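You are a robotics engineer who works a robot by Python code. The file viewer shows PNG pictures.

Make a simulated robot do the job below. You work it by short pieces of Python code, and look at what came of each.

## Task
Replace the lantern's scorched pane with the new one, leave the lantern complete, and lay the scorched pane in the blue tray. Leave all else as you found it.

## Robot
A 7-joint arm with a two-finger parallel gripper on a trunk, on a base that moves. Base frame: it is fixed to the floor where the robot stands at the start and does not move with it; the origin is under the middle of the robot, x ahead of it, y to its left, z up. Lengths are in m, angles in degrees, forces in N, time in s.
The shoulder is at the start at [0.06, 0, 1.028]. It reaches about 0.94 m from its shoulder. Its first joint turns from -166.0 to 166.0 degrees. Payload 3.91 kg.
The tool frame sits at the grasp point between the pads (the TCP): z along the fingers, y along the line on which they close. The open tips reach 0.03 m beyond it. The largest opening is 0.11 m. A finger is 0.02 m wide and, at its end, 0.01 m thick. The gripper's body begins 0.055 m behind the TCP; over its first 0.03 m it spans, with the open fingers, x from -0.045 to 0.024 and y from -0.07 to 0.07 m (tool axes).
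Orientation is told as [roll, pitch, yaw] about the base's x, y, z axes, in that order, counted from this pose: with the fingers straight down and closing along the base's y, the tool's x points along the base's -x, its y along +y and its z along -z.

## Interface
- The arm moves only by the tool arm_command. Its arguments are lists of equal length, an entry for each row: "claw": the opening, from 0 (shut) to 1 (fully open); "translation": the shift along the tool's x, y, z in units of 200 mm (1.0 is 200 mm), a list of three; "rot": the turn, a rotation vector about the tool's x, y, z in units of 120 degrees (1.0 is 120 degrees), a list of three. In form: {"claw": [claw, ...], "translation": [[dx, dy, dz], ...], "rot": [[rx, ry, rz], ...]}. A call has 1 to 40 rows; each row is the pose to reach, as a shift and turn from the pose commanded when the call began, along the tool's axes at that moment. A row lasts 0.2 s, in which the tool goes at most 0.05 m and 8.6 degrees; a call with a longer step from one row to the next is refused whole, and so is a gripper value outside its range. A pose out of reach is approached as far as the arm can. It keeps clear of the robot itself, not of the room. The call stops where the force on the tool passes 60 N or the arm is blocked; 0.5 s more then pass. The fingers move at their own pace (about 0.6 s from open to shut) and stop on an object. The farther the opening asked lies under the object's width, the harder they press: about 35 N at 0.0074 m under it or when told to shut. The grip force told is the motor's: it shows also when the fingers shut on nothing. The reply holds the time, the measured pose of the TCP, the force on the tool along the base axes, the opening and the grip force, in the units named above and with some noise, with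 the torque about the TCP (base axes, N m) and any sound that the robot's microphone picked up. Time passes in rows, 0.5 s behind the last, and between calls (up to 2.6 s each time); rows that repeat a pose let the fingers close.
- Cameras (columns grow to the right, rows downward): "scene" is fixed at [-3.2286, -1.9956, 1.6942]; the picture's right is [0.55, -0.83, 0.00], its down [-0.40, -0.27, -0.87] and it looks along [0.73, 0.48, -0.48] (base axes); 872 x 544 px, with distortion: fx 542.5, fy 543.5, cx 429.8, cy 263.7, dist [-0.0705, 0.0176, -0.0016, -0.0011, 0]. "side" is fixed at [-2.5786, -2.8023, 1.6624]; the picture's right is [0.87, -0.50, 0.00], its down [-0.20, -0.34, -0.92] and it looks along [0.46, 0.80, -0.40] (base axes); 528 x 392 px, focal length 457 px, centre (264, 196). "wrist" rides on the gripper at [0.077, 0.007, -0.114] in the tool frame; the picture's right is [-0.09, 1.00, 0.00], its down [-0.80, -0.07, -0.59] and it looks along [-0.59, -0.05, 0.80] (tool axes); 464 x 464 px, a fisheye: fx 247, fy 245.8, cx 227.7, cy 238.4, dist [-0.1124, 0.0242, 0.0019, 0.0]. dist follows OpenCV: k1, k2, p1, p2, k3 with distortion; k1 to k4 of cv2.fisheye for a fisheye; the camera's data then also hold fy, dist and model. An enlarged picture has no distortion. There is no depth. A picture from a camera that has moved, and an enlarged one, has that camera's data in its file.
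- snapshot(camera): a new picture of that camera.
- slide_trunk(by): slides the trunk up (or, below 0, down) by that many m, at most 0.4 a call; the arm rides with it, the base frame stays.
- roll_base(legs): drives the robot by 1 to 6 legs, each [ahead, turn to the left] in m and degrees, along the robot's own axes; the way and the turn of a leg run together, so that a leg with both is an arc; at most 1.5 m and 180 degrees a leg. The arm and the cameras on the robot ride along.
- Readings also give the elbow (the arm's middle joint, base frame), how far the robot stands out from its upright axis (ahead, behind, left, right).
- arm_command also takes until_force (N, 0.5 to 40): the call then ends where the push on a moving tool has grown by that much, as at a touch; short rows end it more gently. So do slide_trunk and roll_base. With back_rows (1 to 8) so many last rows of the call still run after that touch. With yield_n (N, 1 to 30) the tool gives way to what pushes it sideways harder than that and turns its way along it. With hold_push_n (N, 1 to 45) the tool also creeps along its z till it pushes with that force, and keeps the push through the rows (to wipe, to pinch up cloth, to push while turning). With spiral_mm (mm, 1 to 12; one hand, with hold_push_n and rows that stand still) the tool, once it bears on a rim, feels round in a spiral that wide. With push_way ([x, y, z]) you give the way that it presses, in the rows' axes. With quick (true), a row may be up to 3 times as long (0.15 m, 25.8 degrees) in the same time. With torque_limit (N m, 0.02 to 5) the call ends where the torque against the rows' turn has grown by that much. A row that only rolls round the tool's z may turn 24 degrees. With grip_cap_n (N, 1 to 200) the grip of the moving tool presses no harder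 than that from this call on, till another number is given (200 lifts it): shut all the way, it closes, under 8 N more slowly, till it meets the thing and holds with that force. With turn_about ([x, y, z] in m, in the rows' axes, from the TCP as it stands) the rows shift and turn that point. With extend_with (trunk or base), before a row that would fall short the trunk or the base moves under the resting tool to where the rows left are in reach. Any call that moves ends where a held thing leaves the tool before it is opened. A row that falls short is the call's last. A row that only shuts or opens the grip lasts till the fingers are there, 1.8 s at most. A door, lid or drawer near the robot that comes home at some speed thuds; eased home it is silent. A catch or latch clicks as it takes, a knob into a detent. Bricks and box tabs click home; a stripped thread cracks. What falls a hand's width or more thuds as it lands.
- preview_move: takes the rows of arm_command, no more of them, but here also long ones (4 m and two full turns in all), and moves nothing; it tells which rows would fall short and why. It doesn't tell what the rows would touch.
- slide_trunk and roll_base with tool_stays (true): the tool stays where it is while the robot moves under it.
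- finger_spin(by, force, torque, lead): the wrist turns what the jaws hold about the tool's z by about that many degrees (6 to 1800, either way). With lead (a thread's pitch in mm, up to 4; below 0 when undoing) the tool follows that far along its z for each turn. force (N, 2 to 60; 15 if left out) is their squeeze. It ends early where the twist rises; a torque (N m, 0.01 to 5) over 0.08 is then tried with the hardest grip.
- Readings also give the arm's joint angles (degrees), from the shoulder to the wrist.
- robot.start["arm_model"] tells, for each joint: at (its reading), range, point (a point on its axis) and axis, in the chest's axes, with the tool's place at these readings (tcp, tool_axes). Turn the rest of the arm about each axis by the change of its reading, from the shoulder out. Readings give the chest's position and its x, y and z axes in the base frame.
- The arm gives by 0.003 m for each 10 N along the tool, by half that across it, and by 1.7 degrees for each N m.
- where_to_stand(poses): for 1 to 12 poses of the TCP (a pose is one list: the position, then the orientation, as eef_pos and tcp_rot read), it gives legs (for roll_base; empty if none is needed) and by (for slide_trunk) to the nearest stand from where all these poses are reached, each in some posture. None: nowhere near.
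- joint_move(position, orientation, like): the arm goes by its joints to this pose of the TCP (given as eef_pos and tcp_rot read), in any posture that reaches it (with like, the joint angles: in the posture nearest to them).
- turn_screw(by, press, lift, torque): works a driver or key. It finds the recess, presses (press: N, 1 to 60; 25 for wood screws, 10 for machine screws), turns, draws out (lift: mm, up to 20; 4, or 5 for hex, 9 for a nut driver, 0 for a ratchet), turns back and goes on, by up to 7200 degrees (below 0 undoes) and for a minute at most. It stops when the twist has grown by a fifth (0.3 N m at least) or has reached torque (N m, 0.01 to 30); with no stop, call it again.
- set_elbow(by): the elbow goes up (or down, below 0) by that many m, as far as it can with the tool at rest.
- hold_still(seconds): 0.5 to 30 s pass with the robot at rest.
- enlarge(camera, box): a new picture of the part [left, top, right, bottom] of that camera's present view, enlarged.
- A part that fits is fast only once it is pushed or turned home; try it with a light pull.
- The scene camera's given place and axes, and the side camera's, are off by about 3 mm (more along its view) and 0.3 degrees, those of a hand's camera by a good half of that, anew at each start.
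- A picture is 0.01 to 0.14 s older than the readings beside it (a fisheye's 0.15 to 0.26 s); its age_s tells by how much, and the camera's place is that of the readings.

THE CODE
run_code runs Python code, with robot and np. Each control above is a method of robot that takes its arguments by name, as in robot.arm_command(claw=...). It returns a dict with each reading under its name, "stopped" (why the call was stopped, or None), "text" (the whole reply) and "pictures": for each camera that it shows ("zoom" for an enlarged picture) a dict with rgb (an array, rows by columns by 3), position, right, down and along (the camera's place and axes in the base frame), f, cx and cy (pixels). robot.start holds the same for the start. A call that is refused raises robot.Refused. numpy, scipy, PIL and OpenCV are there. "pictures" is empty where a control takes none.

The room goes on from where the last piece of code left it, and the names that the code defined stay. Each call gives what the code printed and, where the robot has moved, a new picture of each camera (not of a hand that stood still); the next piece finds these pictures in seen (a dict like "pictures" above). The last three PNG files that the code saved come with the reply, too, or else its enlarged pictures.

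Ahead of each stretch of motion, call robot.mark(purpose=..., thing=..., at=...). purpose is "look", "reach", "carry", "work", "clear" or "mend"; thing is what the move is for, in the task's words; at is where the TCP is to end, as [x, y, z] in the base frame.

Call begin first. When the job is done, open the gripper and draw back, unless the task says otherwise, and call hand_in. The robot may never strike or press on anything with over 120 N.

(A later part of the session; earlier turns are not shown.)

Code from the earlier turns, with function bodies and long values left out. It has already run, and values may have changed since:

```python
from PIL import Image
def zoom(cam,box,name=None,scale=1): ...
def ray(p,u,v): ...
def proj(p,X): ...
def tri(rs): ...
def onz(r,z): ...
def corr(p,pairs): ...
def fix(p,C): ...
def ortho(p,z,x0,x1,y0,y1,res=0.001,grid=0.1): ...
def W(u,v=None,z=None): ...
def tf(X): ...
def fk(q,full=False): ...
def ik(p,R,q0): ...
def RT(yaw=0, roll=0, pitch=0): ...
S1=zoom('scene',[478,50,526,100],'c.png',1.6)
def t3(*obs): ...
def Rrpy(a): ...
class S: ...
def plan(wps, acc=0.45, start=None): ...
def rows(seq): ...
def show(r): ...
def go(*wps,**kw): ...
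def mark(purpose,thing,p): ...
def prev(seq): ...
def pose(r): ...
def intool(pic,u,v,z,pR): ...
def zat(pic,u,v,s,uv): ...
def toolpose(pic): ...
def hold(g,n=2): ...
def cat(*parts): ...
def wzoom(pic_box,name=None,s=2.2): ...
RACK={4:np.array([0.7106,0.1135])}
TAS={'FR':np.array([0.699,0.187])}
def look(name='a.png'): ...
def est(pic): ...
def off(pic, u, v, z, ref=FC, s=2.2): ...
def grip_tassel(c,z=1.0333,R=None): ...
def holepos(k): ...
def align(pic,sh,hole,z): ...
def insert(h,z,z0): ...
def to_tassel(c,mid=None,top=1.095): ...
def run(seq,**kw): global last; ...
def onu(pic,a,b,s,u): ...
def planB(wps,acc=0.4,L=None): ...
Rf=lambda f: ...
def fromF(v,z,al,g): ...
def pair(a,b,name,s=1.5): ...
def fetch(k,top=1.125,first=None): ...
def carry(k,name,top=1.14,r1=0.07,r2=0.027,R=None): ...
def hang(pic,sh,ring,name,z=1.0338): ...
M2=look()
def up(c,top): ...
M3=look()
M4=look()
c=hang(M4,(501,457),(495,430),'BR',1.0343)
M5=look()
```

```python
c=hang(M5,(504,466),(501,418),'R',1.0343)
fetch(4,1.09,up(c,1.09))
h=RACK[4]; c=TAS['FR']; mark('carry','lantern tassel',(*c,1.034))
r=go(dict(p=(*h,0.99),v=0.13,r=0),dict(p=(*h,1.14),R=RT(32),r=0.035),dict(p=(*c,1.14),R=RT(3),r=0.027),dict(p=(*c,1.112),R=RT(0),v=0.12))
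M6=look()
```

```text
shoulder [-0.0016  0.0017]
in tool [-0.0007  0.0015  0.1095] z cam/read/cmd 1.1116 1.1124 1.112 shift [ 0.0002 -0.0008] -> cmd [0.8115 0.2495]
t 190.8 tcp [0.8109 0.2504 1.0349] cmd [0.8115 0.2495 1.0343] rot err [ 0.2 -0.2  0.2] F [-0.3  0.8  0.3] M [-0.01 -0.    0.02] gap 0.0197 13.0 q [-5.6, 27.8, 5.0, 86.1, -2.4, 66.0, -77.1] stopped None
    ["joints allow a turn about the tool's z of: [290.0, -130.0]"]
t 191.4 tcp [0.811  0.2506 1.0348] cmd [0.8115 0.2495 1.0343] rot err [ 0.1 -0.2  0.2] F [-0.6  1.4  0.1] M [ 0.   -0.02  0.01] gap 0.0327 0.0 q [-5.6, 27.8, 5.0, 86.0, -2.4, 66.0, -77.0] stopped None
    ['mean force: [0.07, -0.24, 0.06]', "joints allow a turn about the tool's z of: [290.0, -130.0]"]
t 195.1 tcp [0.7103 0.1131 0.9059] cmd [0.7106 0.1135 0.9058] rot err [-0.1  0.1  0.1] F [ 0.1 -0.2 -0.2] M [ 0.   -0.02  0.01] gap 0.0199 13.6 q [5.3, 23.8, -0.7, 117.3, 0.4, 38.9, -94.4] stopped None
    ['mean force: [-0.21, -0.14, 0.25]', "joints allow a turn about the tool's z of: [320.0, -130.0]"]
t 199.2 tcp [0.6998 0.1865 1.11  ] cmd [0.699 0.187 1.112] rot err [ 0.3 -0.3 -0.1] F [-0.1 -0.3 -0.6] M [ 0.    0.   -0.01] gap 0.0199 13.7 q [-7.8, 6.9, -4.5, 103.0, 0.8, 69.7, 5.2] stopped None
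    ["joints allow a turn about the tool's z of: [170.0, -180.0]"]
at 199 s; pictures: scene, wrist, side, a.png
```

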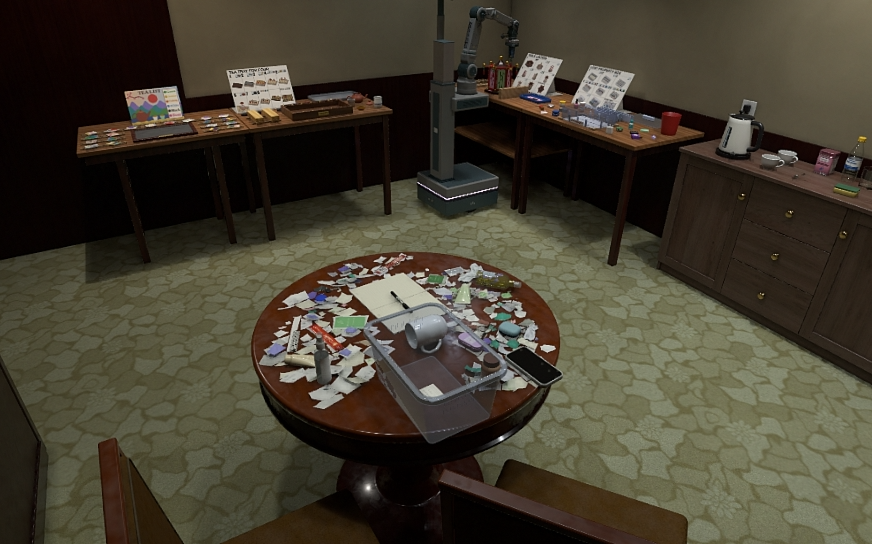

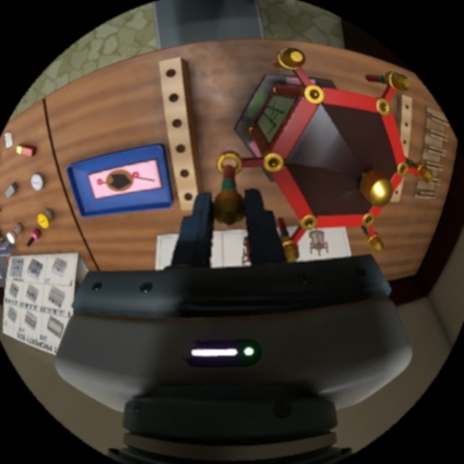

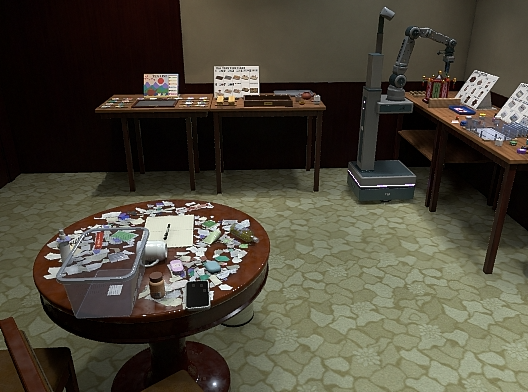

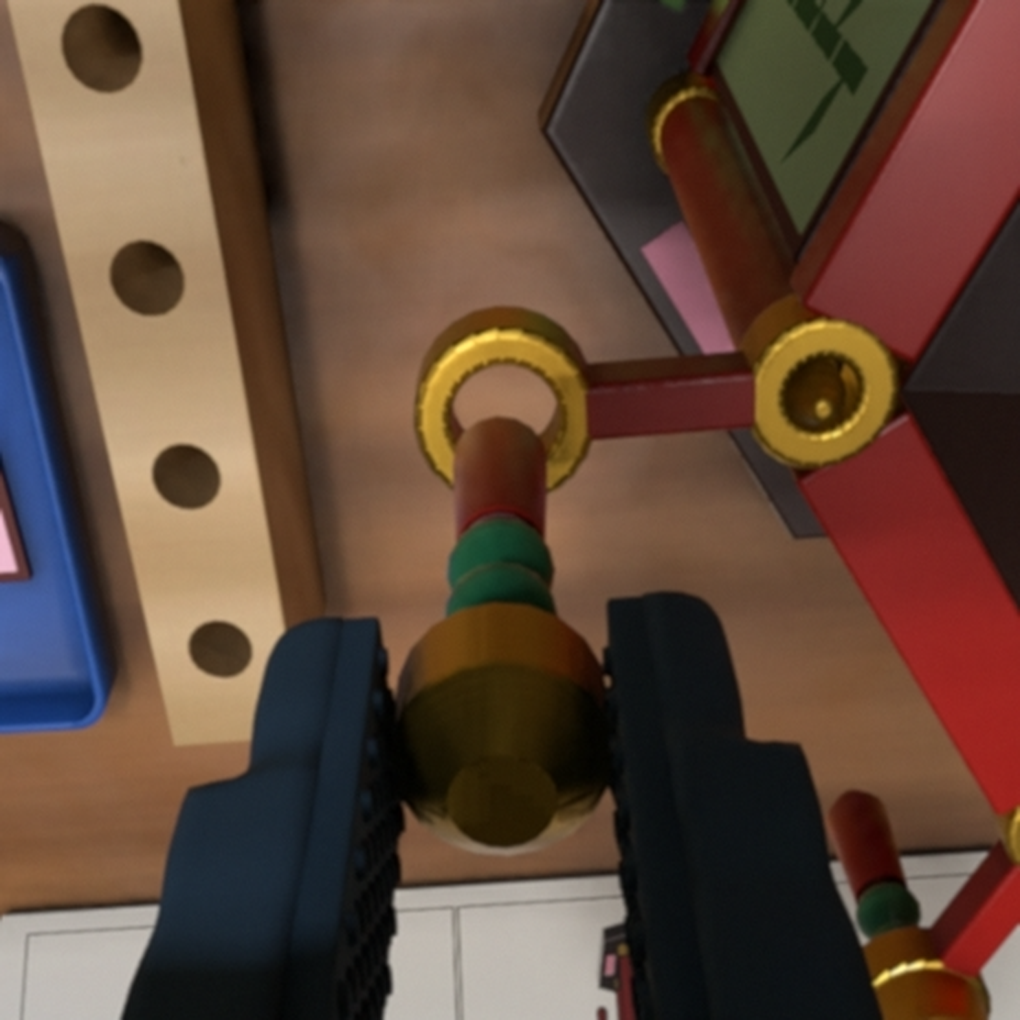

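```python
c=hang(M6,(500,463),(505,414),'FR',1.0350)
mark('clear','lantern',(0.53,0.10,1.16))
r=go(dict(p=(*c,1.06),v=0.15,r=0),dict(p=(*c,1.13),g=0.06,r=0.06),dict(p=(0.53,0.10,1.16),g=0.11))
F1=zoom('scene',[478,50,526,100]); F2=zoom('side',[418,65,462,112],'b.png',2)
Image.fromarray(np.vstack([S1['rgb'][40:520,200:872],F1['rgb'][40:520,200:872]])).resize((1008,1440),Image.LANCZOS).save('a.png')
F3=zoom('scene',[495,70,600,125],'c.png',1.5)
```

```text
shoulder [-0.0011  0.0013]
in tool [0.0005 0.0021 0.1075] z cam/read/cmd 1.1099 1.11 1.112 shift [-0.0016  0.0009] -> cmd [0.6974 0.1879]
t 200.8 tcp [0.6985 0.1884 1.0357] cmd [0.6974 0.1879 1.035 ] rot err [ 0.3 -0.3 -0.1] F [-0.5 -0.4  0.5] M [ 0.    0.   -0.02] gap 0.0199 13.7 q [-7.6, 10.6, -4.2, 111.4, 1.1, 57.6, 4.9] stopped None
    ["joints allow a turn about the tool's z of: [170.0, -180.0]"]
t 201.4 tcp [0.6985 0.1888 1.0355] cmd [0.6974 0.1879 1.035 ] rot err [-0.2 -0.  -0. ] F [ 0.3  0.6 -0.4] M [ 0.    0.01 -0.01] gap 0.033 0.0 q [-7.9, 10.8, -4.2, 111.3, 0.7, 57.9, 5.4] stopped None
    ['mean force: [0.06, 0.14, 0.04]', "joints allow a turn about the tool's z of: [170.0, -180.0]"]
t 203.8 tcp [0.5312 0.0997 1.1597] cmd [0.53 0.1  1.16] rot err [ 0.3 -0.1  0.1] F [0.2 0.1 0.4] M [ 0.02  0.   -0.01] gap 0.1078 0.0 q [-4.2, -20.2, -11.7, 121.2, -3.8, 78.5, -4.1] stopped None
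    ["joints allow a turn about the tool's z of: [260.0, -240.0]"]
at 204 s; pictures: scene, wrist, side, b.png, a.png, c.png
```

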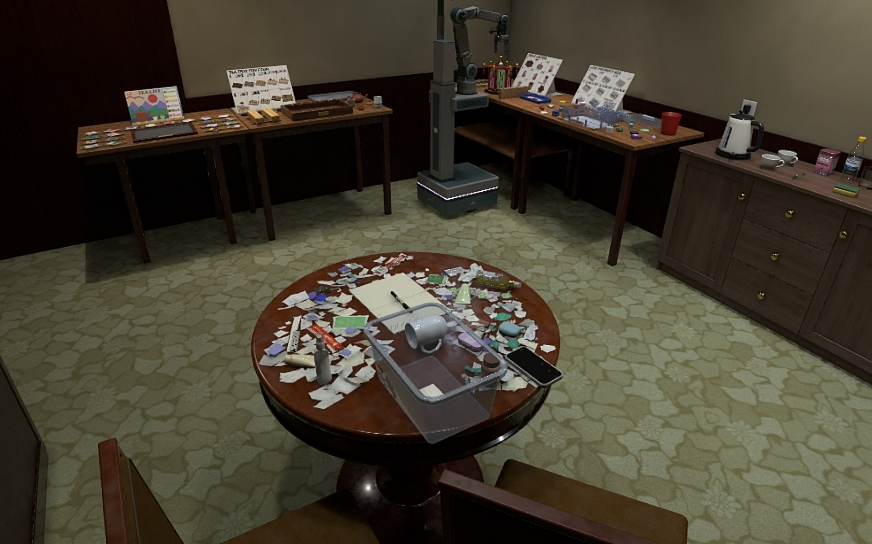

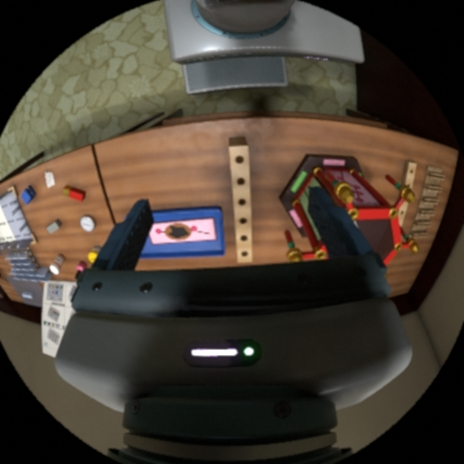

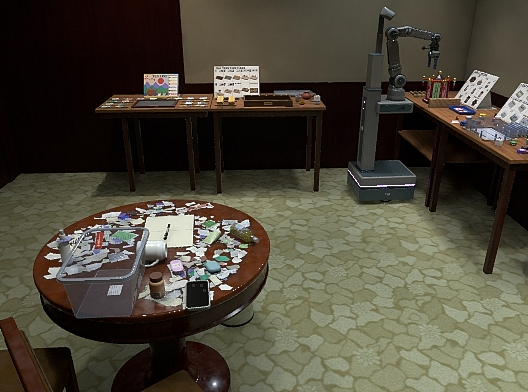

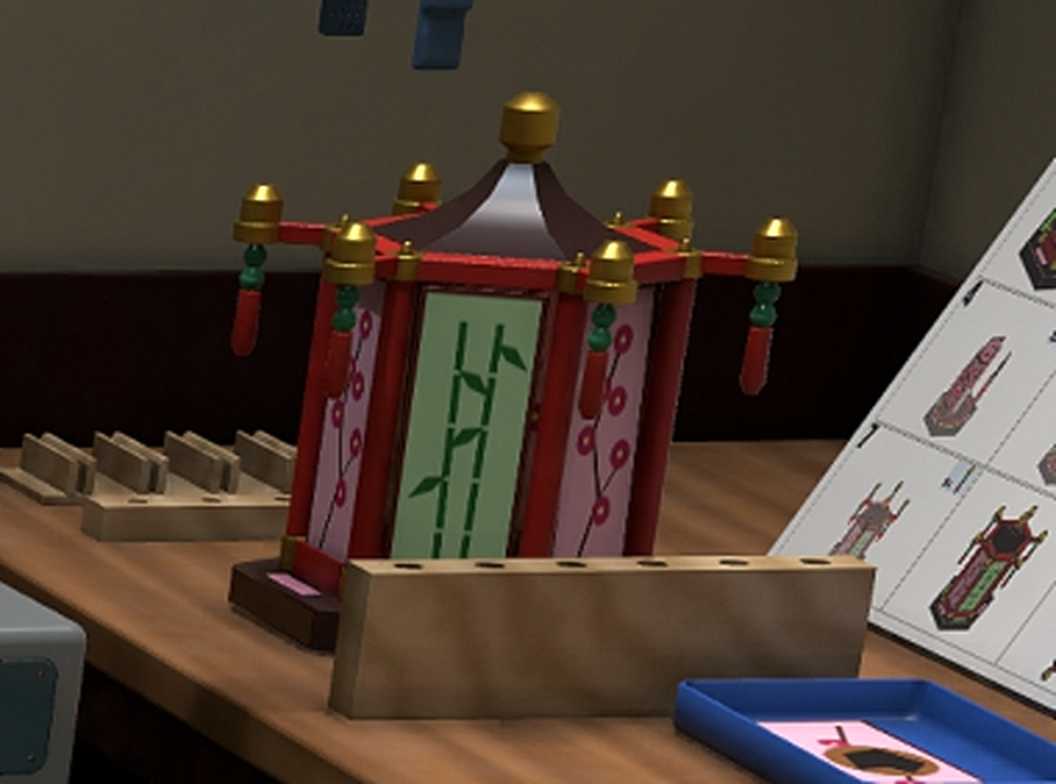

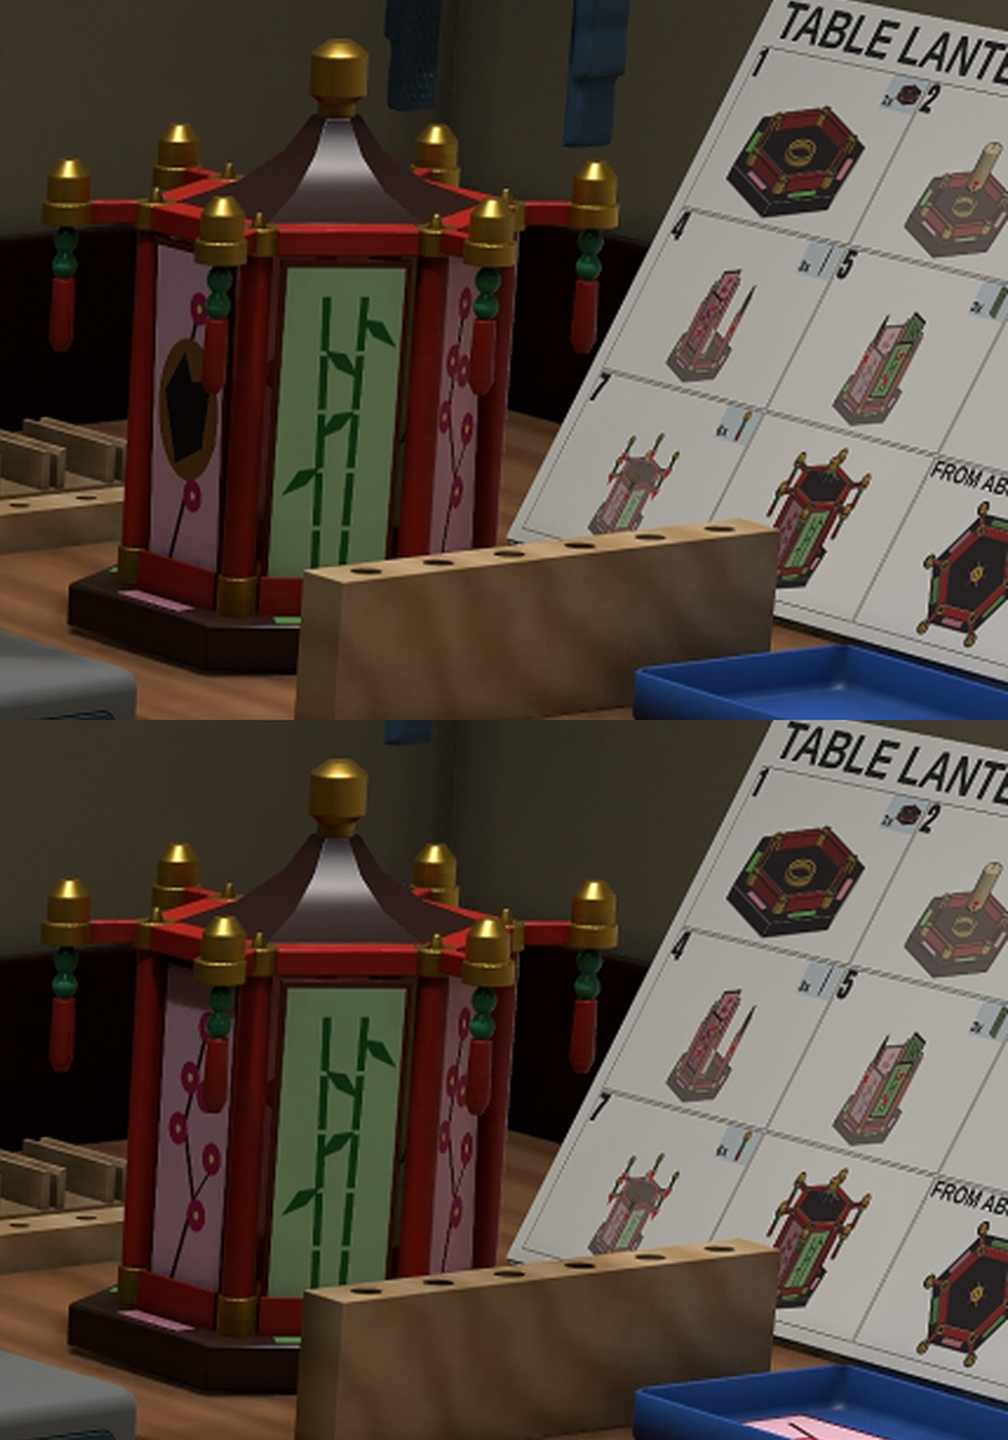

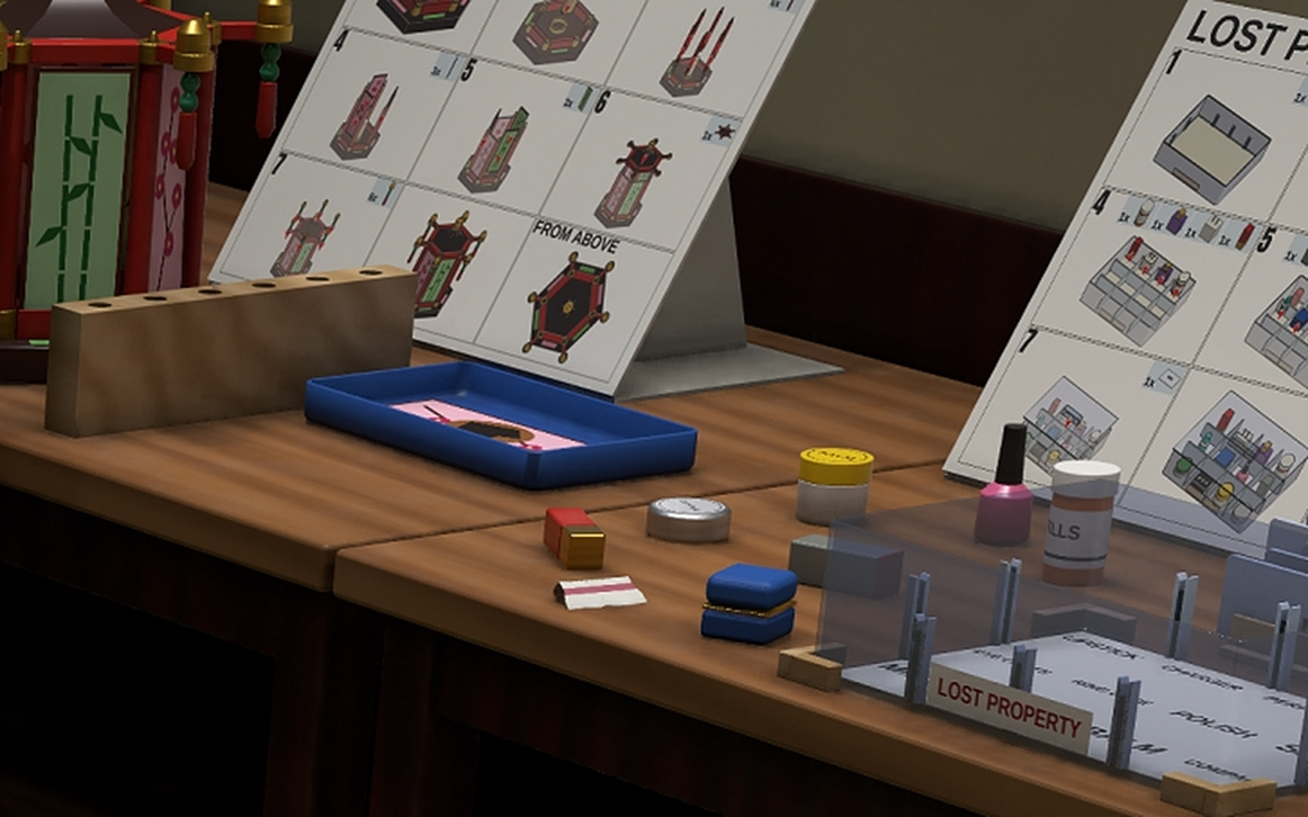

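Request:
hand_in()

```text
Handed in.
```

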